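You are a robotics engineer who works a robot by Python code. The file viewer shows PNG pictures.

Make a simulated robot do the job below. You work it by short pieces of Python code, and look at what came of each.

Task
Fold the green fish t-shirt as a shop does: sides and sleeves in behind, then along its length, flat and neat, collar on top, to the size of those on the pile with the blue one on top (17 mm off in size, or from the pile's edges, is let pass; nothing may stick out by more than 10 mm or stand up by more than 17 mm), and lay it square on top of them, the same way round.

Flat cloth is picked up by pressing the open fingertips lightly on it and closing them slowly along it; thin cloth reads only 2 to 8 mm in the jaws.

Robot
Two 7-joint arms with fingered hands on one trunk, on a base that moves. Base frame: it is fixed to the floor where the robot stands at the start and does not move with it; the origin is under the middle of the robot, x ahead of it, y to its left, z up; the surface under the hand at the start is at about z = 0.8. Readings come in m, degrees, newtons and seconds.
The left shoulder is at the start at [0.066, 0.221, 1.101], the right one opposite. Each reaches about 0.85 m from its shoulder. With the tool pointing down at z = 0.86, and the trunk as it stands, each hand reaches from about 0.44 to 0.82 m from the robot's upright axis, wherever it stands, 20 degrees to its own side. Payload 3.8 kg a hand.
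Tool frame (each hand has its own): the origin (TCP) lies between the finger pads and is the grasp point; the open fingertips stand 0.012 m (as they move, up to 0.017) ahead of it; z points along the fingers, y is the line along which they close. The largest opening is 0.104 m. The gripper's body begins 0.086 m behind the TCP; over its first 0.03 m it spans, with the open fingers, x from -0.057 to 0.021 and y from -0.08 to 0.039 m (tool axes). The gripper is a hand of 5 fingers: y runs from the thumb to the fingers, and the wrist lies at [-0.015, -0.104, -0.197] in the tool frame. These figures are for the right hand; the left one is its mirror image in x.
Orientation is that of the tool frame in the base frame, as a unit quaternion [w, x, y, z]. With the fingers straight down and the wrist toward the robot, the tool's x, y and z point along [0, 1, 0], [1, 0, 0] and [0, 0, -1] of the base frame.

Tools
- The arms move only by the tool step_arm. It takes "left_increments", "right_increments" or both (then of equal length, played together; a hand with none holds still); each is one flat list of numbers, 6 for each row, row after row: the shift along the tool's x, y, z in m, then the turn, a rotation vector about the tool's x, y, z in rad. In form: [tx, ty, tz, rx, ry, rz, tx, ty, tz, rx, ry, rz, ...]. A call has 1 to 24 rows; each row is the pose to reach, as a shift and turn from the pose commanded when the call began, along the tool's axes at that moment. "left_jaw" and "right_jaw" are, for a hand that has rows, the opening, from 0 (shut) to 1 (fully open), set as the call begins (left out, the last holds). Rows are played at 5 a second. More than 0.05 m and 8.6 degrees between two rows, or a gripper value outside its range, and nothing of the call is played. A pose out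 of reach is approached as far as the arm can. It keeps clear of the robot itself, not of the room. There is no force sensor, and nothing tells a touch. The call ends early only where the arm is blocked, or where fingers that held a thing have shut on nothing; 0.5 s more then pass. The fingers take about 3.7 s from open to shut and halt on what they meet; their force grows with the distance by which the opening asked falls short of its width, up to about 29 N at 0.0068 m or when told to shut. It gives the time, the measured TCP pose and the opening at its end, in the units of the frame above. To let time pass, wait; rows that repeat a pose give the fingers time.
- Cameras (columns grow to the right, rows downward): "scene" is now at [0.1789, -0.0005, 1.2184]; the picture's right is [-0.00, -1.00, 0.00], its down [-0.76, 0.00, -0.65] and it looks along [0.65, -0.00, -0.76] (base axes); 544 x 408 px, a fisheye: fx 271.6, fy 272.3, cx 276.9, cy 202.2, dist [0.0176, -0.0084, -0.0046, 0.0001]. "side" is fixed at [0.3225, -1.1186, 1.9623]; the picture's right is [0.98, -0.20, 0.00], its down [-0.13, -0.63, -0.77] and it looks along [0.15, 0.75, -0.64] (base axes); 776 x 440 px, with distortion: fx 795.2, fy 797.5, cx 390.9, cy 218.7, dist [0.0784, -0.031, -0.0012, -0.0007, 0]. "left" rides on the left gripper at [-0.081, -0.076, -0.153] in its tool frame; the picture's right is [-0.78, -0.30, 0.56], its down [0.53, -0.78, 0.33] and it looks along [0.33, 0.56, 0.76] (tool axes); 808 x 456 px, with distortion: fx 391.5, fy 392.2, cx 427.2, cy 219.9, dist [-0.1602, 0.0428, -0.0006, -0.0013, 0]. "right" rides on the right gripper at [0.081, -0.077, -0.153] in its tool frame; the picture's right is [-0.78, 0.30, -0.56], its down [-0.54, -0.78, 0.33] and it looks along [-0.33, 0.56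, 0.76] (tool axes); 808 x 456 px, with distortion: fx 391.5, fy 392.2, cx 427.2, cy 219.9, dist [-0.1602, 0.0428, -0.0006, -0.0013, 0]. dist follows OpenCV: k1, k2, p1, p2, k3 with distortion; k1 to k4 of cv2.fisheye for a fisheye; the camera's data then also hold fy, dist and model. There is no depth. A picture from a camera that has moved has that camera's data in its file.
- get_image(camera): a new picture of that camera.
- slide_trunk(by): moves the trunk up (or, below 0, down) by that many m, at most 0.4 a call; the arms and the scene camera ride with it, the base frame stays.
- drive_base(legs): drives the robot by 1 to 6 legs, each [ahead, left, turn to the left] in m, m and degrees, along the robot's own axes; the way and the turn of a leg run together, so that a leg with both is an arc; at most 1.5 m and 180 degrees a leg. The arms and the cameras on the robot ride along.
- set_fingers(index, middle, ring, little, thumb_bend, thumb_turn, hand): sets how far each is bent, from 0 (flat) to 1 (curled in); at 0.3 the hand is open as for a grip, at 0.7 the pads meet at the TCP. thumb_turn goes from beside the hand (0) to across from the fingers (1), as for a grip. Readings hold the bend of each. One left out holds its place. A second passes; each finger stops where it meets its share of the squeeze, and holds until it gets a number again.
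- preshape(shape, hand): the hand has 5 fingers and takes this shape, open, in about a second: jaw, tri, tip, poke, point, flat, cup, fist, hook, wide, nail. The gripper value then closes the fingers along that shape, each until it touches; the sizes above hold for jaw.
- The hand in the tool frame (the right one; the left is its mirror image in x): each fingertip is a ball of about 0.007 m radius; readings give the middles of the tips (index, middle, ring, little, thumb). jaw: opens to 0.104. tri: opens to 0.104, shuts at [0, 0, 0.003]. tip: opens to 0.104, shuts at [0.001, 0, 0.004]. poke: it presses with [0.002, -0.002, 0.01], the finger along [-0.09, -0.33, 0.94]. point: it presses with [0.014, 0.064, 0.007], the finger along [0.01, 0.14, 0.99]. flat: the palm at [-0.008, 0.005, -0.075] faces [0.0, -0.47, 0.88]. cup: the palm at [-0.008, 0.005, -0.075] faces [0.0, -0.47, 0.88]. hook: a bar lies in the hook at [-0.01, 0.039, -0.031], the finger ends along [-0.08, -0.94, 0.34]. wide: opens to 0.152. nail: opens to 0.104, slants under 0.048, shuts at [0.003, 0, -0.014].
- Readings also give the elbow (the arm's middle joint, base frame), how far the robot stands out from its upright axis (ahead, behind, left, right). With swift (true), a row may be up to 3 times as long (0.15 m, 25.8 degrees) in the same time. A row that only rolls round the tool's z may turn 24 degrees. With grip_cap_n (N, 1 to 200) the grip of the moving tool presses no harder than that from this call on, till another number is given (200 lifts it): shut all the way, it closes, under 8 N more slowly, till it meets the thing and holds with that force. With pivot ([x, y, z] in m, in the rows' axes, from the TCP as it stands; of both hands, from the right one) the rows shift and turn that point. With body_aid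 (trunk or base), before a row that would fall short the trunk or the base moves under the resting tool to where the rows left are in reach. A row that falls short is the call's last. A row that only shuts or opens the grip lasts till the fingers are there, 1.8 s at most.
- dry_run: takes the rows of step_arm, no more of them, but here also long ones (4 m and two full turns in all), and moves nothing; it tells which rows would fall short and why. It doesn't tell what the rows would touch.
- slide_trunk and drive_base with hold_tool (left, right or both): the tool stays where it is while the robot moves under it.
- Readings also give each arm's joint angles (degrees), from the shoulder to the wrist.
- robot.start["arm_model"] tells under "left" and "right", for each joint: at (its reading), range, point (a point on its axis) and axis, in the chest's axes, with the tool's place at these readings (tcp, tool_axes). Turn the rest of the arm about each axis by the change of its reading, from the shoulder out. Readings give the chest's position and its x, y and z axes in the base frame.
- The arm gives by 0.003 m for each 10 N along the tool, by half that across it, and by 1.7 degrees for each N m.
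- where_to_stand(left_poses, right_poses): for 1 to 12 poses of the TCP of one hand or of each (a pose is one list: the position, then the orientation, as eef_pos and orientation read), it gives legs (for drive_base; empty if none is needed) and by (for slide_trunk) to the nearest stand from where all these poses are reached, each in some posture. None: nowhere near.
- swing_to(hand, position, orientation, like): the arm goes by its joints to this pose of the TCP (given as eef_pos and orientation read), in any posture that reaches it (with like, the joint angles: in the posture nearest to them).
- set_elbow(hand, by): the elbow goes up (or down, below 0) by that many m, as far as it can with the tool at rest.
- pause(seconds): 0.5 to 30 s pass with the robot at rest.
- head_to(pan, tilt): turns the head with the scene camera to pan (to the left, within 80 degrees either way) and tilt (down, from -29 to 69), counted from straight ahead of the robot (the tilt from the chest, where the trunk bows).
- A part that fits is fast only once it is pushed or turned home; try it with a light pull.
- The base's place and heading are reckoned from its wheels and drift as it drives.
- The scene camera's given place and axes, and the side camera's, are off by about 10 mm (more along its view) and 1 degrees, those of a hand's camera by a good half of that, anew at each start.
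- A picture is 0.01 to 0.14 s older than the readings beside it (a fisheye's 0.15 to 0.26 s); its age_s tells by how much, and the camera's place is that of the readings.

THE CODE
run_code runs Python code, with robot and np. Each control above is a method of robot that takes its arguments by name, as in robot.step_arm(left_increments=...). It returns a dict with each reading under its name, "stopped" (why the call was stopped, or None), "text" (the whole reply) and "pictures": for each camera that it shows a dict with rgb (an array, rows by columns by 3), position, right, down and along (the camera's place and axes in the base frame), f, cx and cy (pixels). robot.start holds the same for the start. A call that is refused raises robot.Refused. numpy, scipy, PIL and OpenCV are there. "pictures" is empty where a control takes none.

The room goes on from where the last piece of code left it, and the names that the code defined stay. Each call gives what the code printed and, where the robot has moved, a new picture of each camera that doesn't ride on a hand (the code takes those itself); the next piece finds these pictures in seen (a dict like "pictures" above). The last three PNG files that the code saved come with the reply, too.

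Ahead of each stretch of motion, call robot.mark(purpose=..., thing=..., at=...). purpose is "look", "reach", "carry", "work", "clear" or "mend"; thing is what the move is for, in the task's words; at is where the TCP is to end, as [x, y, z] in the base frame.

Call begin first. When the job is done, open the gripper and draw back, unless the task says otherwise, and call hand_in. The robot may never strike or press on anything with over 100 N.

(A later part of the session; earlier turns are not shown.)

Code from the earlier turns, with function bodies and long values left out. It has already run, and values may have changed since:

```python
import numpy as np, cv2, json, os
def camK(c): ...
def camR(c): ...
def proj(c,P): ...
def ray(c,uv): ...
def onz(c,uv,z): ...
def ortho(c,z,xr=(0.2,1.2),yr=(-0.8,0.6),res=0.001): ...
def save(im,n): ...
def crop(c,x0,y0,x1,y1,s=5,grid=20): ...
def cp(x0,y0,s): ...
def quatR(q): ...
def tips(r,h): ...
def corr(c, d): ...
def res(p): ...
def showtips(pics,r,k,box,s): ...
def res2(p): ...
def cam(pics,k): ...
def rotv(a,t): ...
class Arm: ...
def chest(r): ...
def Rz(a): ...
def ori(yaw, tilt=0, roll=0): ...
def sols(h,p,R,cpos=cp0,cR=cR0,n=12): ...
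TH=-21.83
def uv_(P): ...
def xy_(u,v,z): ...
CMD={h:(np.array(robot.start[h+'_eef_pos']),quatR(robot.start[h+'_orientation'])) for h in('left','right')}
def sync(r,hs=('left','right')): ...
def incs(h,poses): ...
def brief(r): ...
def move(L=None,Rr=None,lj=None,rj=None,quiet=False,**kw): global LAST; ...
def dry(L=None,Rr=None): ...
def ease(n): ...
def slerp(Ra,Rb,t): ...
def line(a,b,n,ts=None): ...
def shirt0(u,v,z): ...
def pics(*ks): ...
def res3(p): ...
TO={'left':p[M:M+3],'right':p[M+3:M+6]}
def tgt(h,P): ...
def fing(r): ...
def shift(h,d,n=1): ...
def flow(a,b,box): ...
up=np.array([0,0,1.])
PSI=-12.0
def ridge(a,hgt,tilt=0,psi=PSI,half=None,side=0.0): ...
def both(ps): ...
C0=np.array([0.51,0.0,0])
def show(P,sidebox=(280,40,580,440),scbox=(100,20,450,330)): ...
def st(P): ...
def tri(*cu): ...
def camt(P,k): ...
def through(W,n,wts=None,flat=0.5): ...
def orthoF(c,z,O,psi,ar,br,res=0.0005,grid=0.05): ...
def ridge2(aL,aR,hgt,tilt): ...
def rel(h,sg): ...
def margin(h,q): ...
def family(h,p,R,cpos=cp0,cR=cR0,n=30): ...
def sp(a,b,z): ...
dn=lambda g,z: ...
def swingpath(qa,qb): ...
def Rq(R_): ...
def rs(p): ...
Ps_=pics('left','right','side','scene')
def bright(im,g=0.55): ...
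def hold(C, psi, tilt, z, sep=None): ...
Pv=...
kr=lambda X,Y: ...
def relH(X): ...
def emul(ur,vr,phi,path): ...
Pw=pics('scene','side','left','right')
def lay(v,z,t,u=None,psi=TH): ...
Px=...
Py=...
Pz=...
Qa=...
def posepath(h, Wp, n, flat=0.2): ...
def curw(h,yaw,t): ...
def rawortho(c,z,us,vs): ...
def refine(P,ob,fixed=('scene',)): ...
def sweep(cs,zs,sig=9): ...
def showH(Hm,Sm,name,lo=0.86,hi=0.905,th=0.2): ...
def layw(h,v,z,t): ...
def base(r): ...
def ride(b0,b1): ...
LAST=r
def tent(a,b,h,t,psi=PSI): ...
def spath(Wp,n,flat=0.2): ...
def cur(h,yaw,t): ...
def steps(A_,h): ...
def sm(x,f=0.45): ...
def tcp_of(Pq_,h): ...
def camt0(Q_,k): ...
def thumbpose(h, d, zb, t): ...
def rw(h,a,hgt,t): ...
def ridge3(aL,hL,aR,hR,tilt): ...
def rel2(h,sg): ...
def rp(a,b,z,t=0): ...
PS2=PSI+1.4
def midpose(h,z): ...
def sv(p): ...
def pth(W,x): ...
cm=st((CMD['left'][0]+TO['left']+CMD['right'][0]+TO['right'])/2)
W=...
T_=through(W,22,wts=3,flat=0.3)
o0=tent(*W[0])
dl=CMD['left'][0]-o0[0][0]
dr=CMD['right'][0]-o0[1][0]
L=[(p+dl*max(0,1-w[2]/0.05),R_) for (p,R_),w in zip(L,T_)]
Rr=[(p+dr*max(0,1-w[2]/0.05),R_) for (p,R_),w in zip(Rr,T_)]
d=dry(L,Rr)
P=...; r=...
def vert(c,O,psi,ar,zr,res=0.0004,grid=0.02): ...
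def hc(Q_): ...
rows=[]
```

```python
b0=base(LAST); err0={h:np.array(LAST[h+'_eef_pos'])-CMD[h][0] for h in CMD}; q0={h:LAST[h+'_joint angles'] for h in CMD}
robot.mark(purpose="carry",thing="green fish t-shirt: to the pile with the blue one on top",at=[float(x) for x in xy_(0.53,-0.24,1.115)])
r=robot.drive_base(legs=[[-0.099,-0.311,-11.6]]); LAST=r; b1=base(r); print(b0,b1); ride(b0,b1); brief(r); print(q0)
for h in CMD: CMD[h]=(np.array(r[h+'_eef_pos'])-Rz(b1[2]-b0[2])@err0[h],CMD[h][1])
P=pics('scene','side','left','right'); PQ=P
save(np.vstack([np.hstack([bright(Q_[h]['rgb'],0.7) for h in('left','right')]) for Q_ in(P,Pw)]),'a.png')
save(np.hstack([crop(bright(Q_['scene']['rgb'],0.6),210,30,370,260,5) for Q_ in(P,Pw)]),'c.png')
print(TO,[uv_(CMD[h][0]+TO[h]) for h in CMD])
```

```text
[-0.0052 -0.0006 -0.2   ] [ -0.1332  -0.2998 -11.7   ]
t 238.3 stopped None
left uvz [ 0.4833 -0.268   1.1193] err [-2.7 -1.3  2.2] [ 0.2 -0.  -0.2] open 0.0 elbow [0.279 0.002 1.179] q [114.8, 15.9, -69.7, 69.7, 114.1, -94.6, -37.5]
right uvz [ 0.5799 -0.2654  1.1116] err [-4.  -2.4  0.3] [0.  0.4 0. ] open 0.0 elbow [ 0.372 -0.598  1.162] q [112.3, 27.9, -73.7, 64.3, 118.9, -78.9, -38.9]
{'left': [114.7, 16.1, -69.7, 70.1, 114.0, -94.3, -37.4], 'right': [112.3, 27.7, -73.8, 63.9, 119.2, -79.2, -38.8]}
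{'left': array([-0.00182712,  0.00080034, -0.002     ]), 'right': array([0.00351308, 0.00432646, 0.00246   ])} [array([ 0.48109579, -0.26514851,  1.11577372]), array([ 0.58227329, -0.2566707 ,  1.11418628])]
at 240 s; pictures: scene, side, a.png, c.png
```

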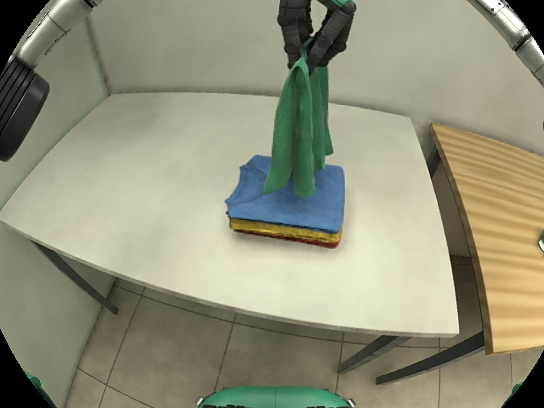

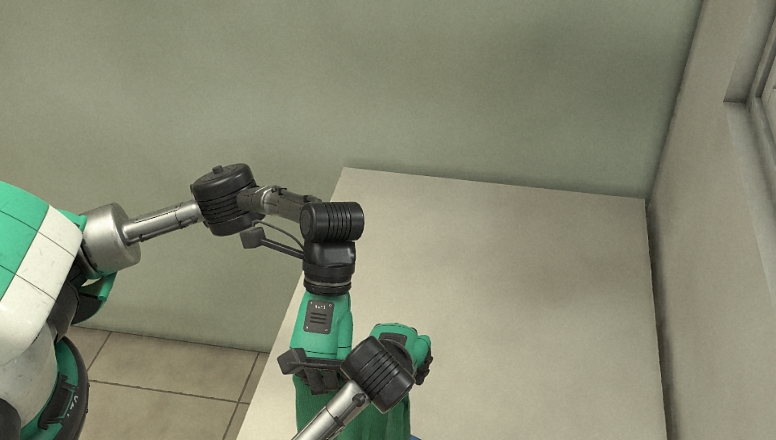

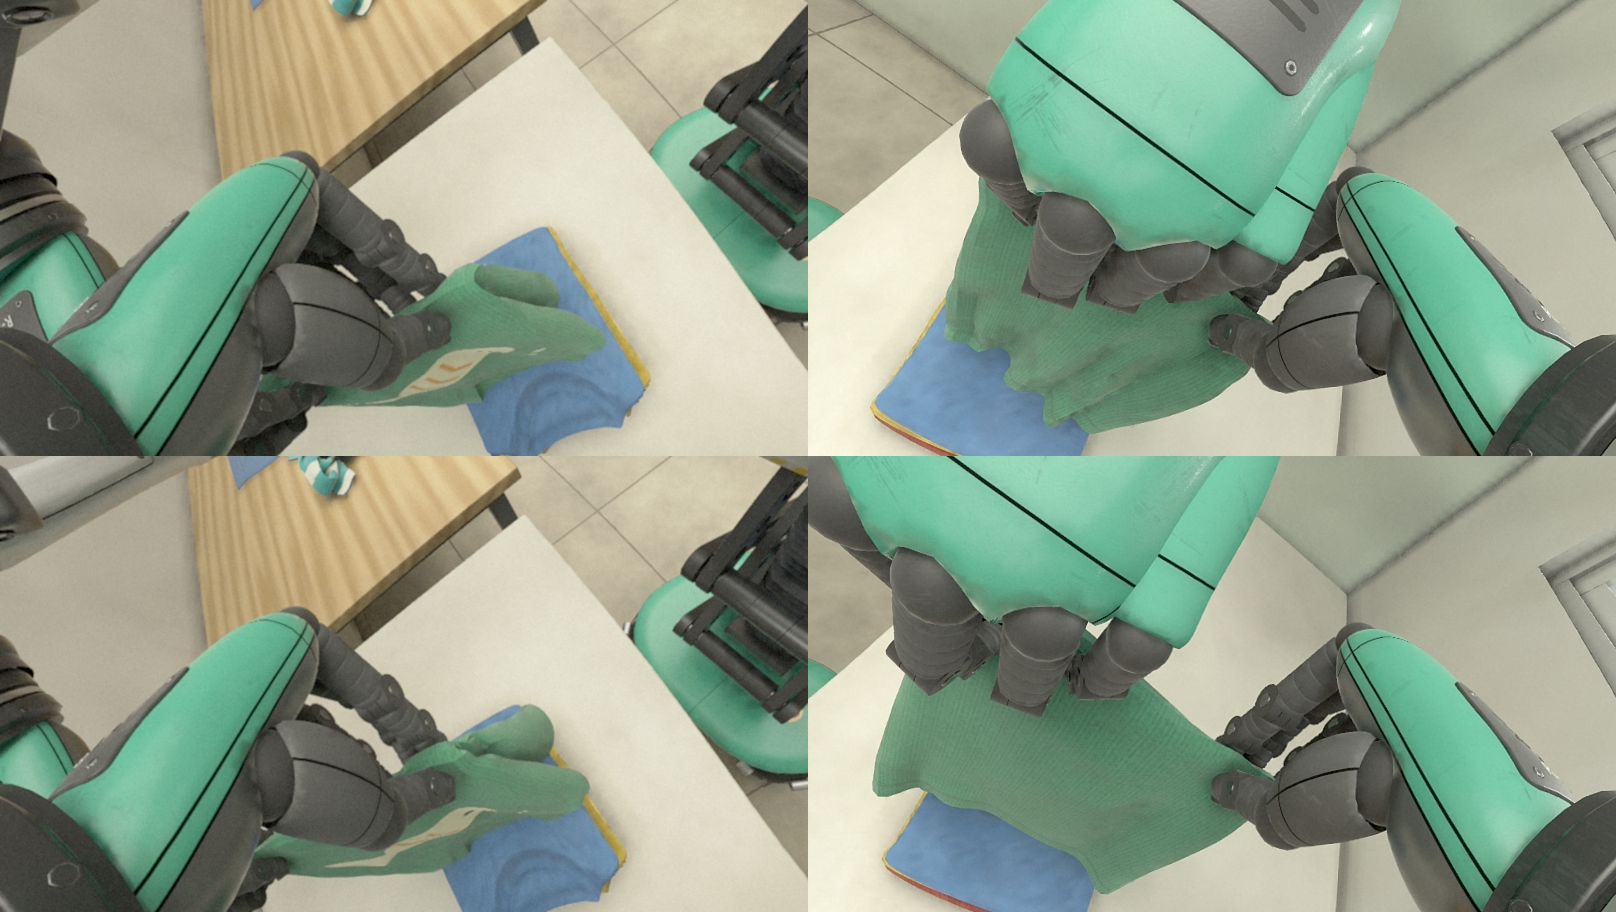

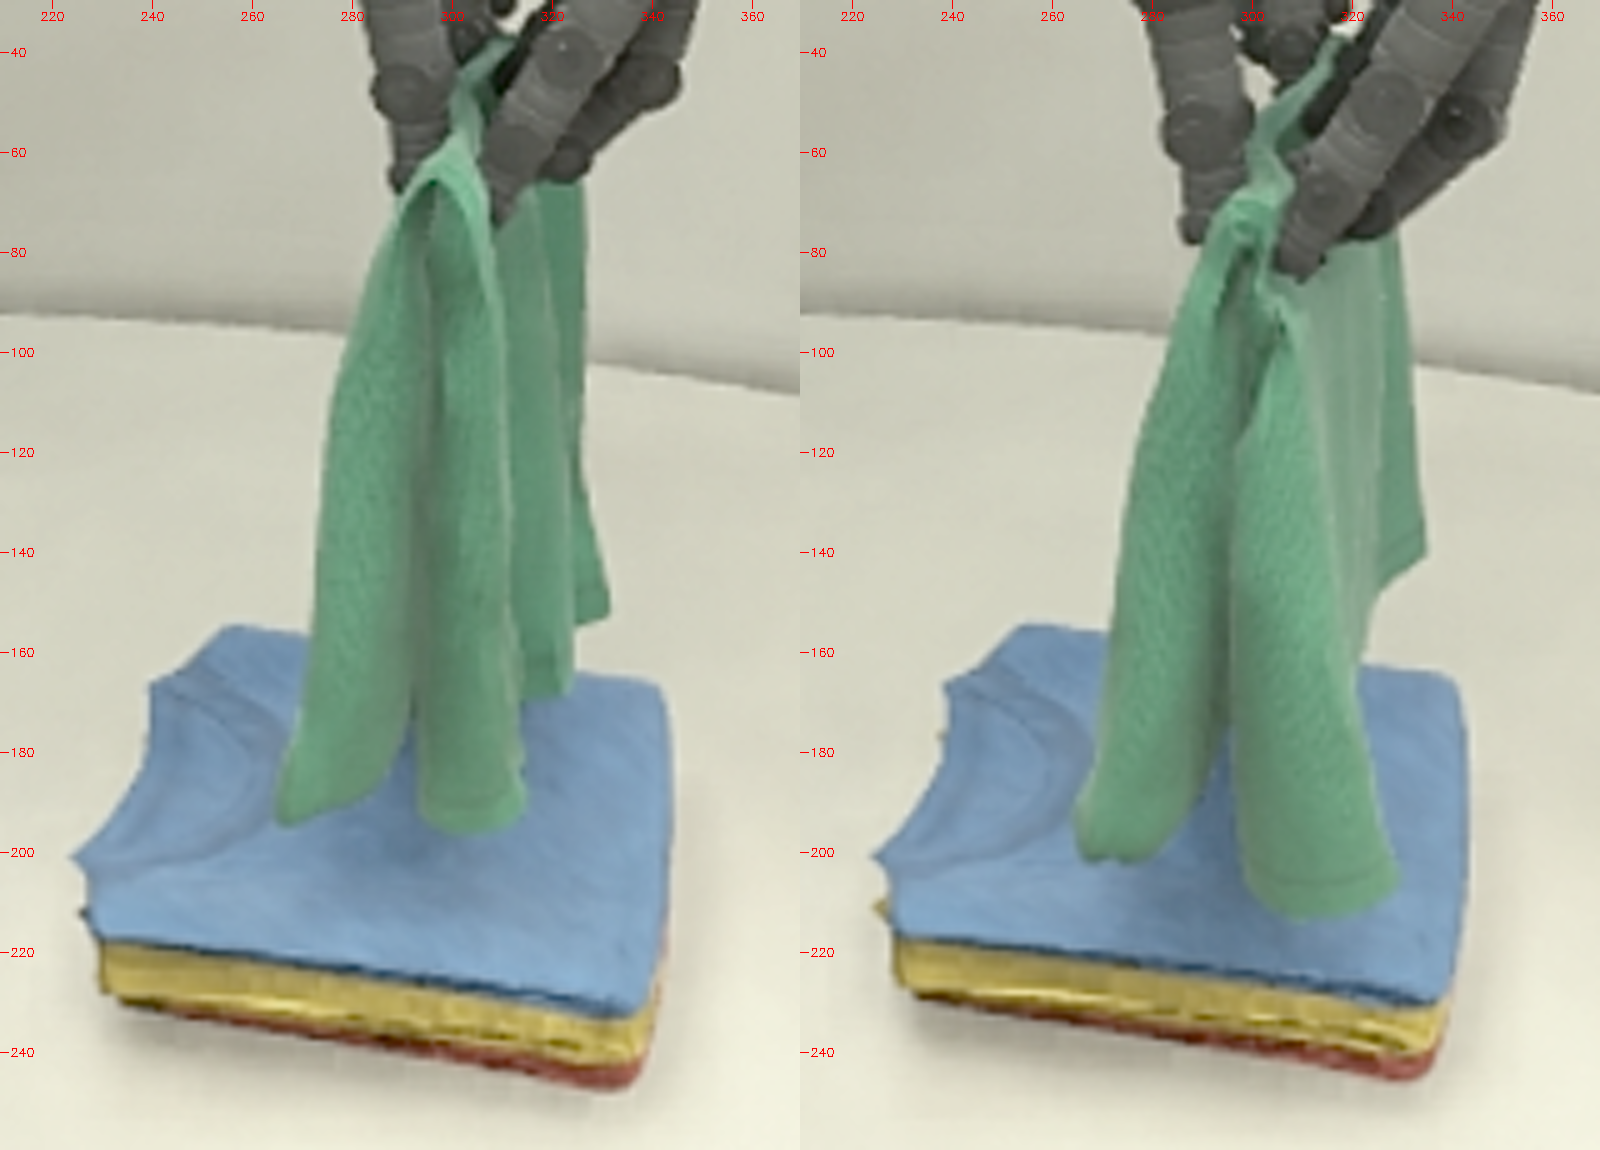

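```python
def ouv(c,z,ur=(0.40,0.66),vr=(-0.40,-0.10),res=0.0005,grid=0.02,g=0.7): return bright(orthoF(c,z,[0,0,0],TH,ur,vr,res=res,grid=grid),g)
save(np.vstack([np.hstack([ouv(camt(Q_,k),0.852) for k in('left','right','scene')]) for Q_ in(P,Pw)]),'a.png')
```

```text
at 240 s; pictures: a.png
```

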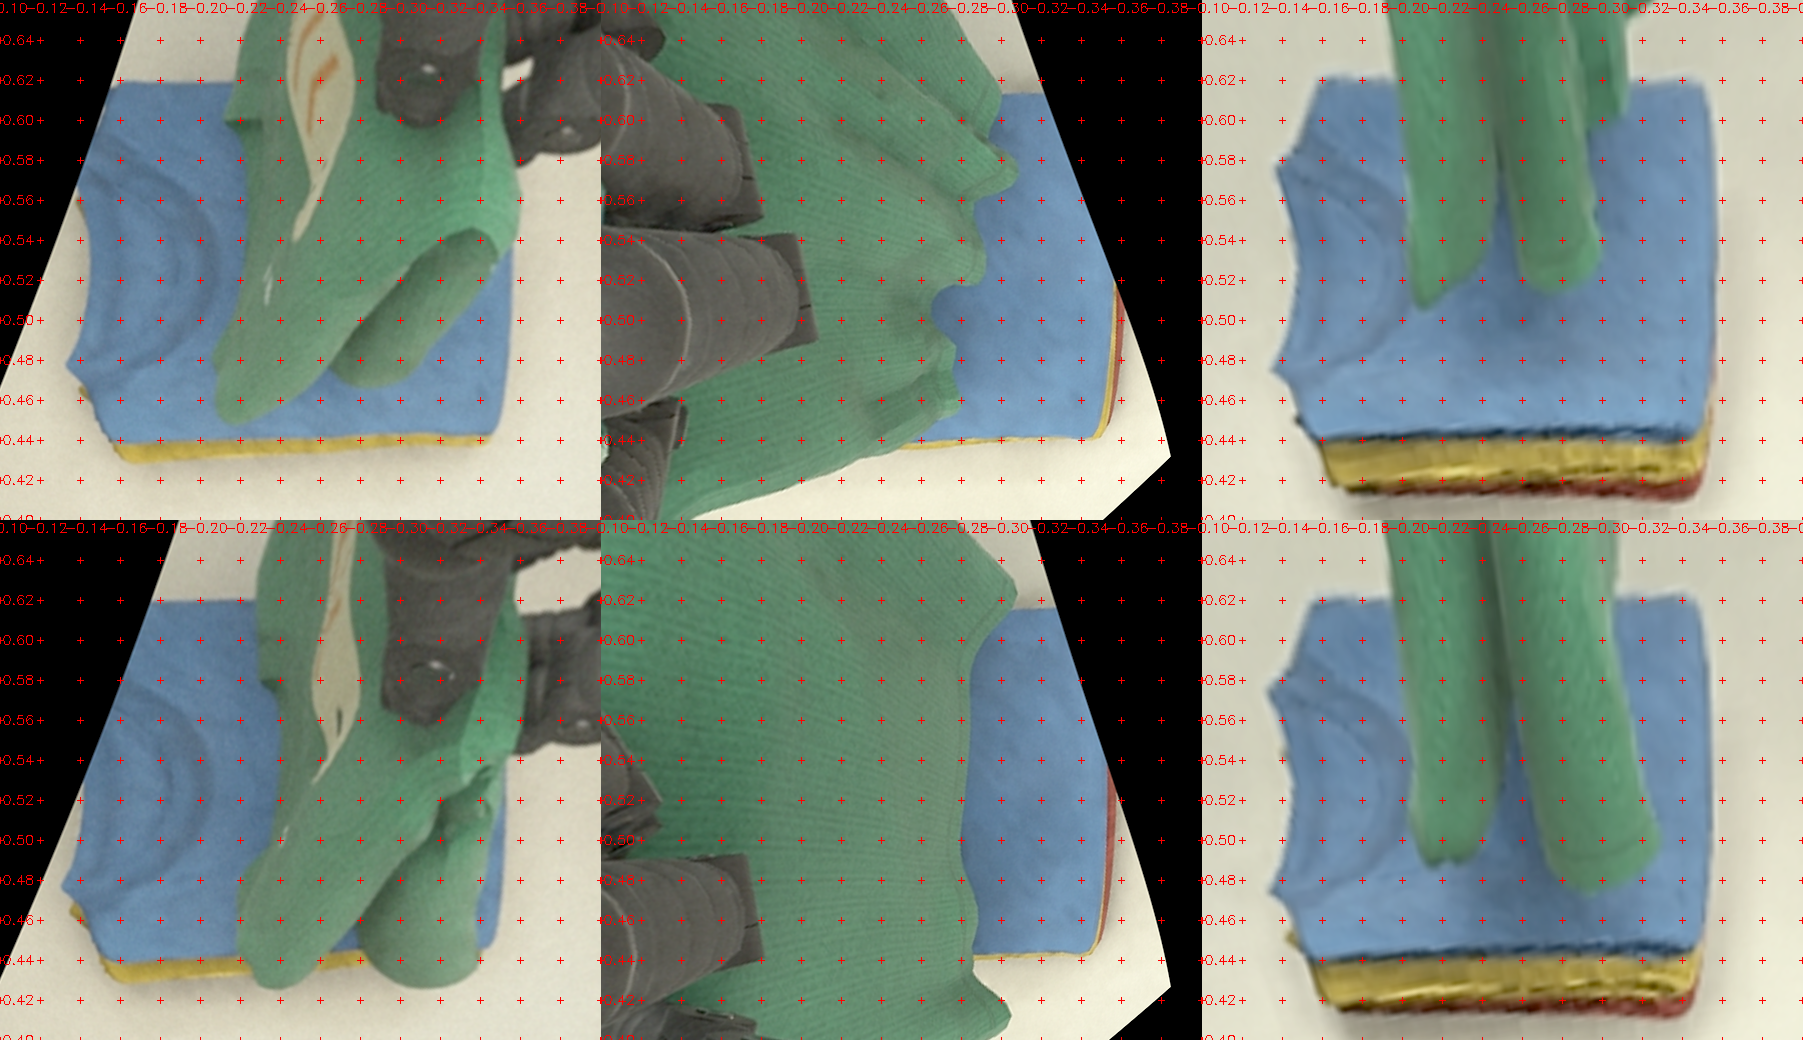

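```python
save(np.vstack([np.hstack([crop(bright(Q_['scene']['rgb'],0.65),170,50,390,260,3) for Q_ in(Px,Py)]),np.hstack([crop(bright(Q_['scene']['rgb'],0.65),170,50,390,260,3) for Q_ in(Pz,Qa)])]),'a.png')
save(np.vstack([np.hstack([bright(Q_[h]['rgb'],0.7) for h in('left','right')]) for Q_ in(Px,Py,Pz)]),'b.png')
for Q_ in(Px,Py,Pz,Qa): print(uv_(hc(Q_)))
```

```text
[ 0.52567492 -0.12467566  1.06484371]
[ 0.52732133 -0.25261207  0.9871253 ]
[ 0.52672917 -0.33151389  0.88698235]
[ 0.52860794 -0.34647377  0.88130585]
at 240 s; pictures: a.png, b.png
```

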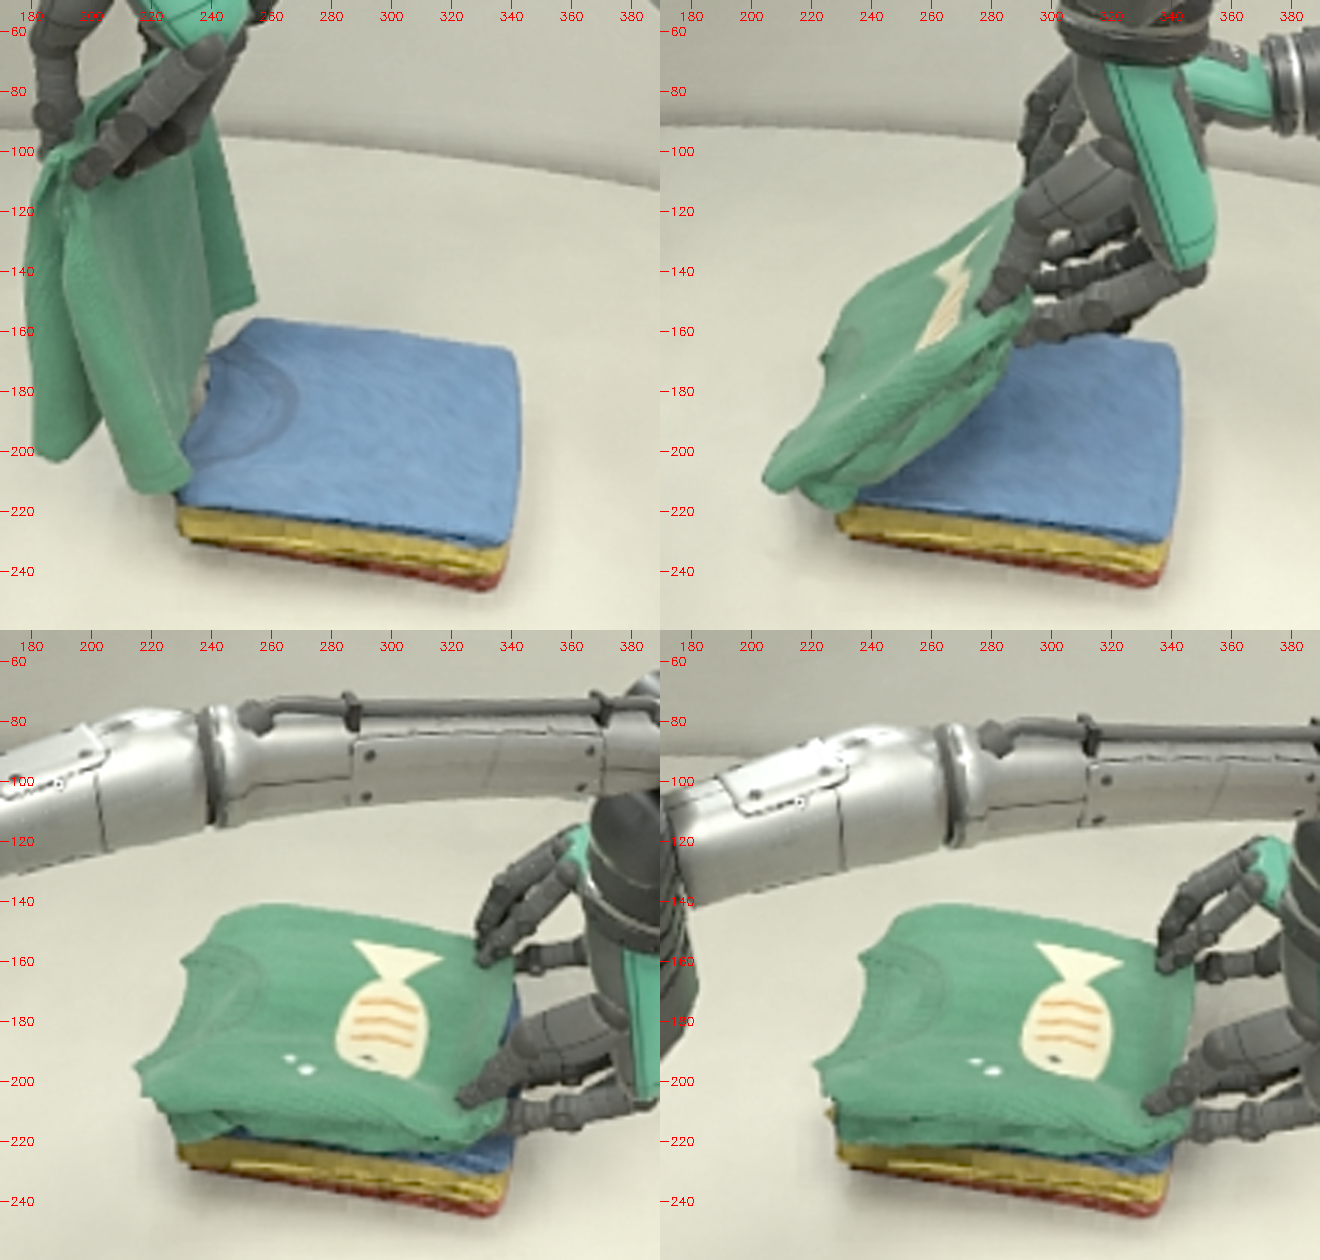

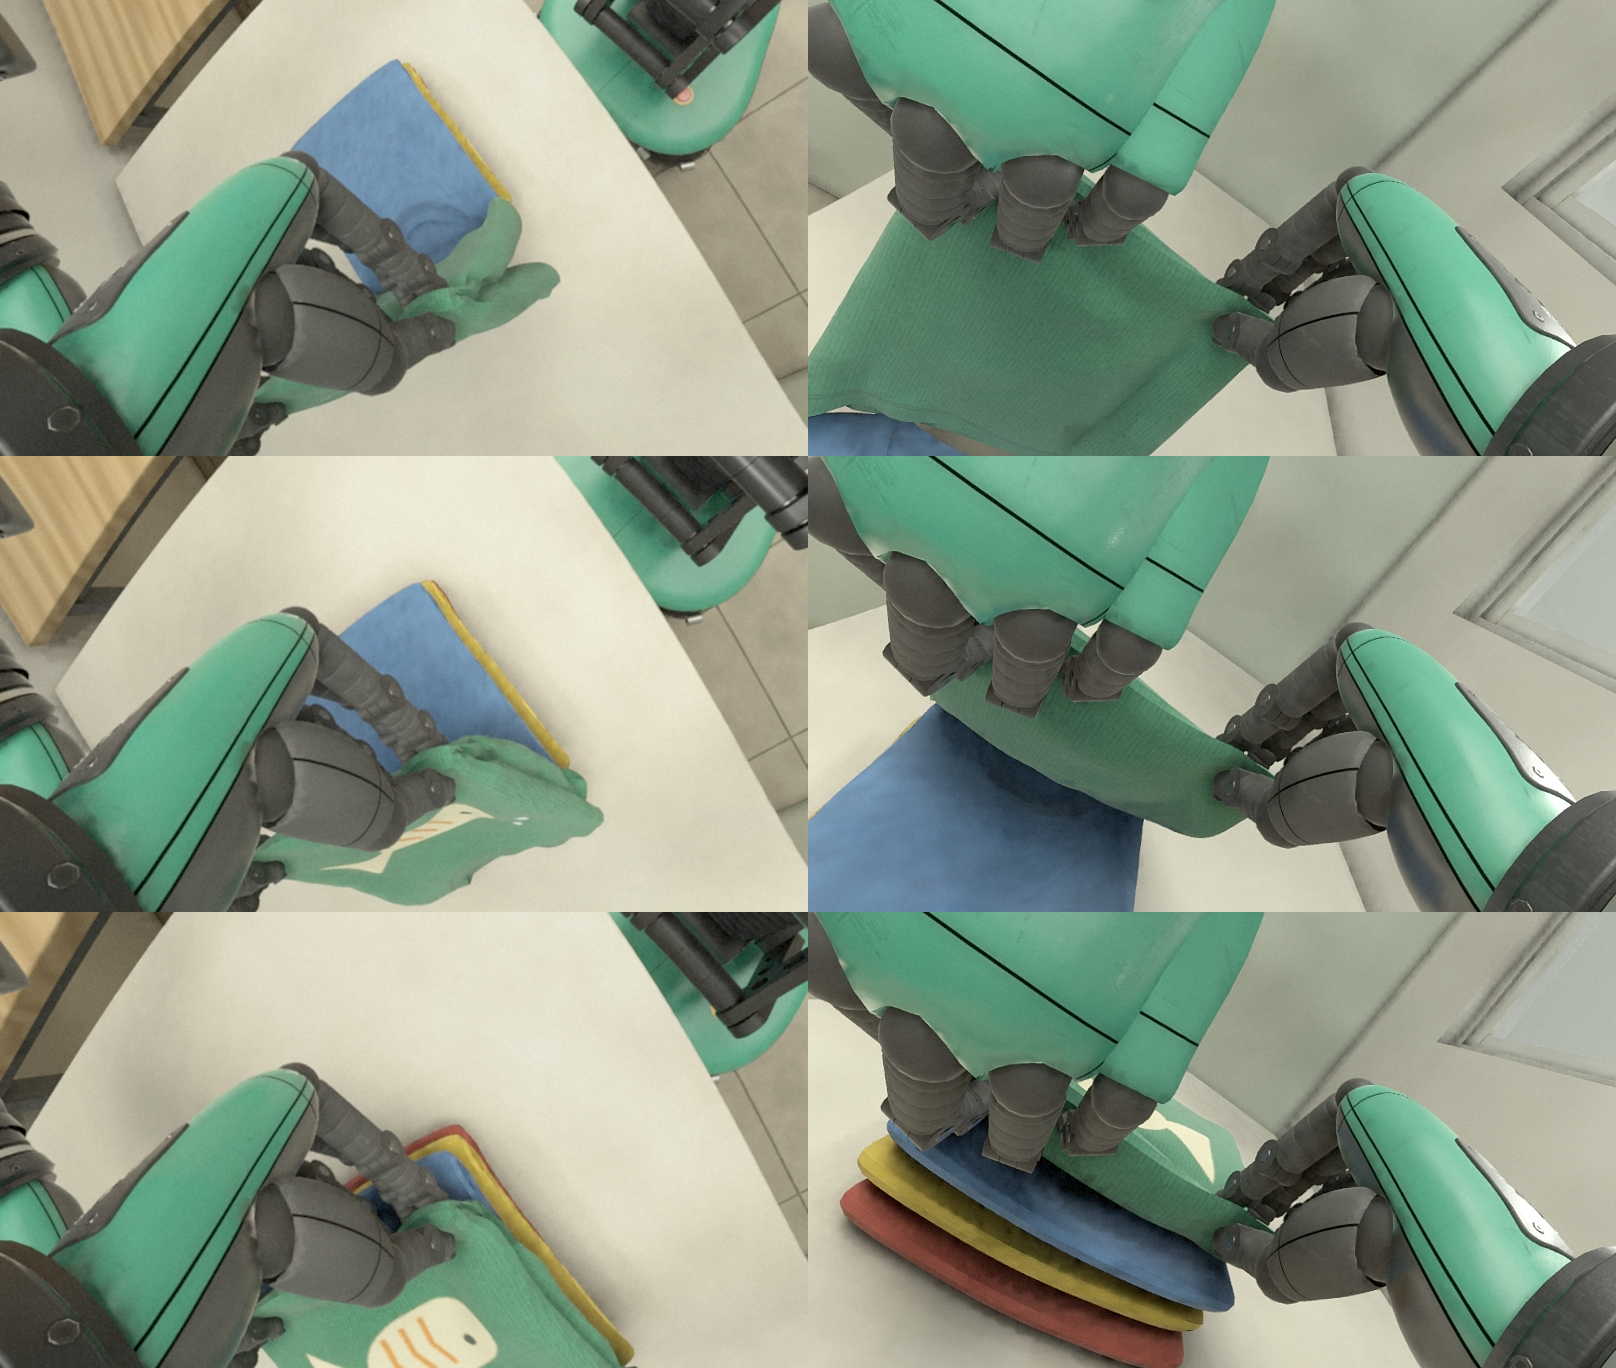

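```python
UC=0.5305
def lay2(v,z,t,sep,rl,rr,u=None,psi=TH):
    g=hold(xy_(UC if u is None else u,v,0),psi,t,z,sep); out=[]
    for (p,R_),a in zip(g,(rl,-rr)):
        # turn the fingertips outward along the ridge
        ax=np.cross(R_[:,2],-(Rz(psi)@[1,0,0])); ax/=np.linalg.norm(ax); out.append((p,rotv(ax,np.radians(a))@R_))
    return out
g=lay2(-0.13,0.26,25,0.097,2,4); print([(Rz(-TH)@x[1][:,2]).round(3) for x in g])
m0=uv_((CMD['left'][0]+TO['left']+CMD['right'][0]+TO['right'])/2); print(m0)
W=[(m0[1],0.30,8,0.101,0,0,m0[0],PSI+1.9-11.5),(-0.19,0.297,16,0.099,1,2,UC,TH),(-0.145,0.282,22,0.0975,1.8,3.6,UC,TH),(-0.128,0.256,25,0.097,2,4,UC,TH)]
L,Rr=both([lay2(*w) for w in through(W,13,flat=0.15)]); print(steps(L,'left'),steps(Rr,'right'))
d=dry(L,Rr)
if 'short' not in d['text']:
    r=move(L,Rr); fing(r)
    P=pics('scene','side','left','right'); PR=P
    save(np.vstack([np.hstack([bright(Q_[h]['rgb'],0.7) for h in('left','right')]) for Q_ in(P,Px)]),'a.png')
    save(np.hstack([crop(bright(Q_['side']['rgb'],0.6),280,270,450,440,4) for Q_ in(P,Px)]),'b.png')
    save(np.hstack([crop(bright(Q_['scene']['rgb'],0.6),160,50,320,250,5) for Q_ in(P,Px)]),'c.png')
```

```text
[array([-0.035,  0.422, -0.906]), array([ 0.07 ,  0.422, -0.904])]
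[ 0.53168454 -0.2609096   1.11498   ]
(np.float64(0.0177), np.float64(2.2)) (np.float64(0.0175), np.float64(2.3))
every row is in reach
left fingertips at the last pose, as now bent (base frame): [[0.393, -0.304, 1.068], [0.411, -0.311, 1.067], [0.426, -0.316, 1.07], [0.438, -0.328, 1.082], [0.406, -0.293, 1.075]]
right fingertips at the last pose, as now bent (base frame): [[0.482, -0.328, 1.065], [0.495, -0.333, 1.066], [0.511, -0.348, 1.069], [0.523, -0.357, 1.083], [0.481, -0.346, 1.06]]
t 248.3 stopped None
left uvz [ 0.485  -0.1344  1.0733] err [ 0.1 -2.5  1.5] [ 0.2  0.1 -0.3] open 0.0 elbow [0.258 0.051 1.17 ] q [113.7, 26.5, -75.7, 74.5, 106.6, -105.4, -45.3]
right uvz [ 0.5756 -0.1319  1.068 ] err [-2.6 -1.8 -0.6] [0.  0.2 0.2] open 0.0 elbow [ 0.384 -0.559  1.11 ] q [100.5, 20.5, -71.1, 69.1, 115.2, -53.3, -39.5]
left [0.68, 0.7, 0.71, 0.72, 0.68, 1.0] [[-6.9, 3.6, 4.6], [13.2, 3.9, 5.6], [28.2, 2.4, 2.0], [42.8, 2.3, -12.4], [1.2, -13.1, 4.1]] tipz [1.0608 1.0591 1.0625 1.0751 1.0681]
right [0.67, 0.69, 0.71, 0.72, 0.68, 1.0] [[6.6, 5.8, 5.2], [-7.1, 6.5, 5.8], [-27.7, 0.8, 0.8], [-43.2, 2.3, -12.6], [0.9, -11.5, 3.3]] tipz [1.0584 1.0589 1.0623 1.0759 1.0531]
at 249 s; pictures: scene, side, a.png, b.png, c.png
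```

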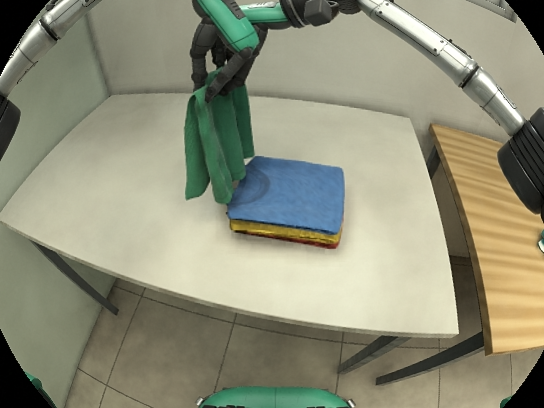

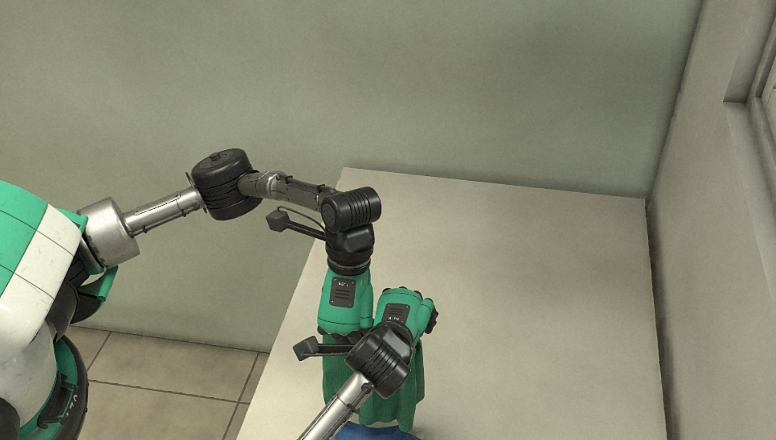

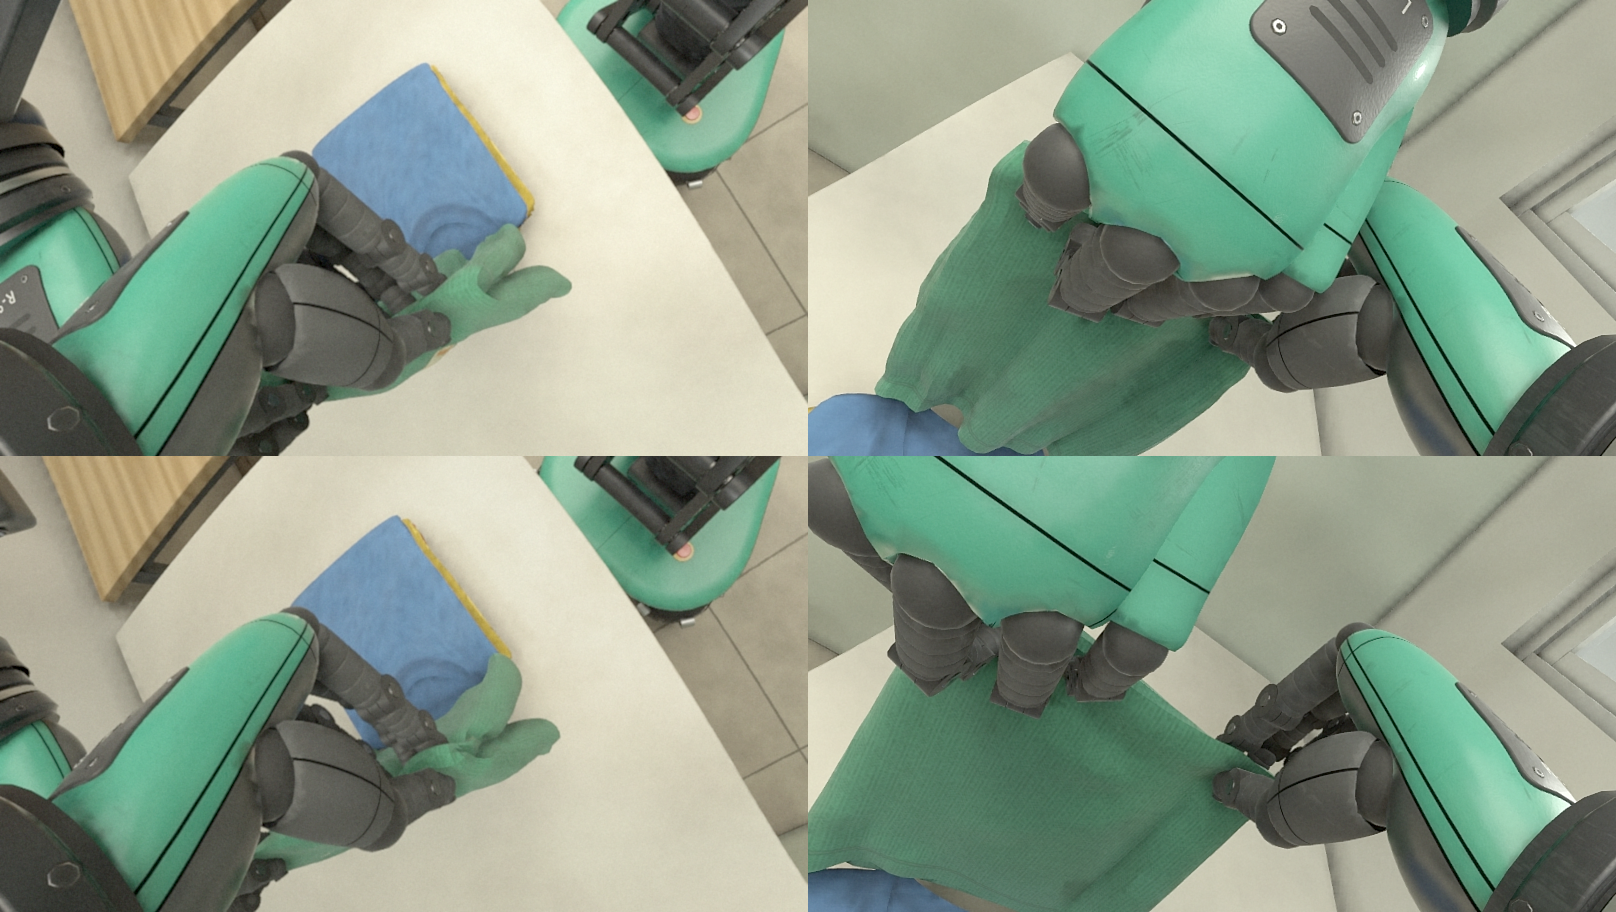

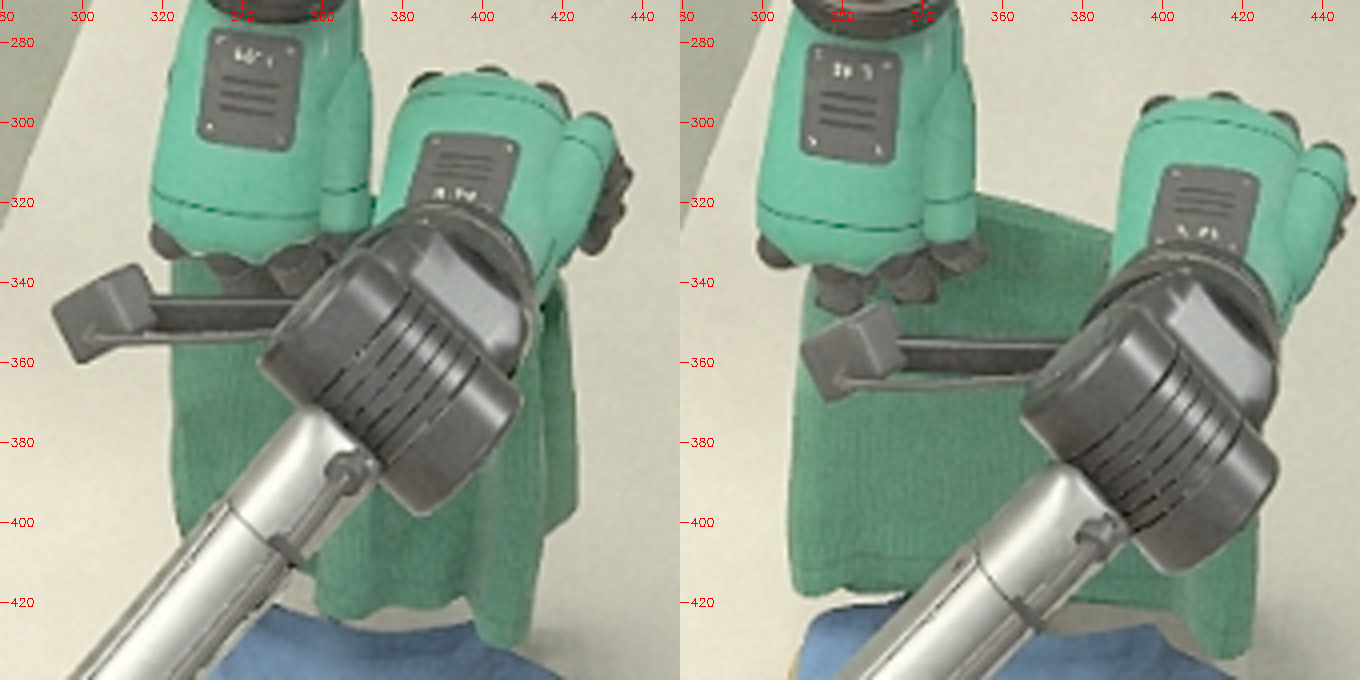

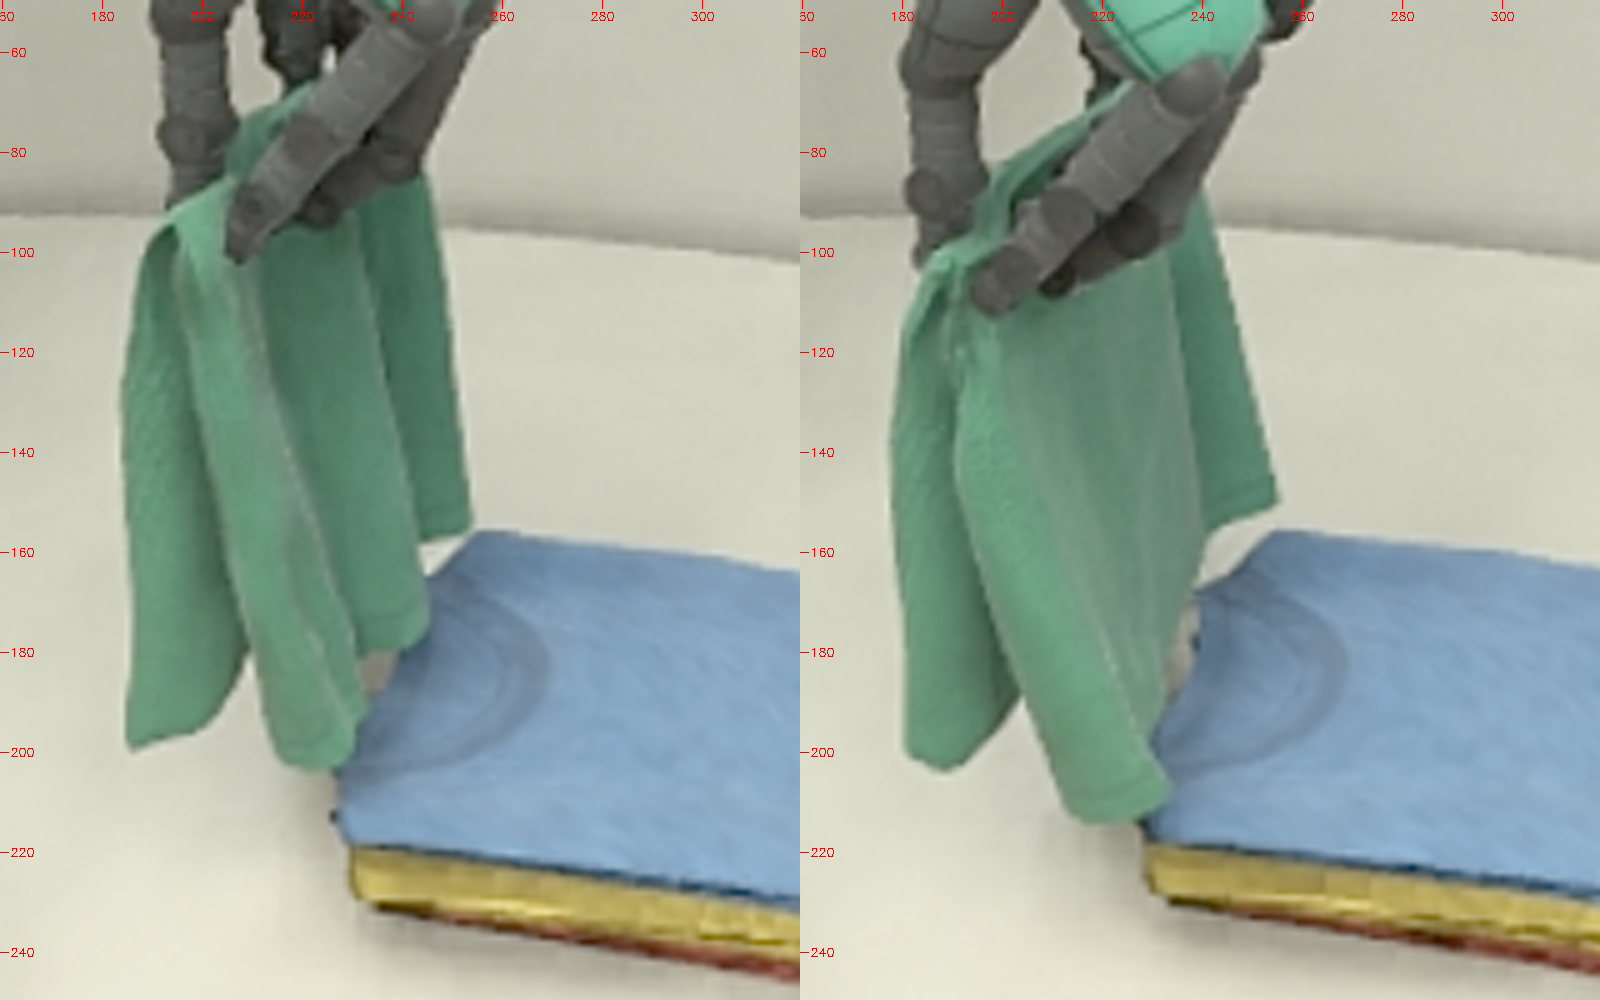

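```python
C={k:camt(P,k) for k in P}
save(np.hstack([crop(bright(P['left']['rgb'],0.6),400,200,600,360,4),crop(bright(P['right']['rgb'],0.6),50,296,280,456,4)]),'a.png')
O=xy_(0,-0.155,0)
save(np.hstack([vert(C['side'],O,TH,(0.40,0.66),(0.84,1.10)),vert(C['side'],xy_(0,-0.095,0),TH,(0.40,0.66),(0.84,1.10)),vert(C['right'],O,TH,(0.40,0.66),(0.84,1.10))]),'b.png')
for n,ob in {'hem near':[('scene',(221,203.5)),('left',(525,245))],'hem near out':[('scene',(230,200)),('left',(510,224)),('right',(69,389))],'shoulder near':[('scene',(186,199)),('left',(571,287))],'crest1':[('scene',(243,178)),('side',(366,424)),('right',(160,447))],'hem far':[('scene',(253,156)),('side',(406,431))]}.items():
    X,e=tri(*[(C[k],uv) for k,uv in ob]); print(n,uv_(X).round(4),round(e,4))
```

```text
hem near [ 0.46   -0.1316  0.8617] 0.0039
hem near out [ 0.4583 -0.1534  0.8787] 0.0022
shoulder near [ 0.4404 -0.0772  0.885 ] 0.0013
crest1 [ 0.5247 -0.16    0.8726] 0.0022
hem far [ 0.5919 -0.1623  0.8746] 0.0012
at 249 s; pictures: a.png, b.png
```

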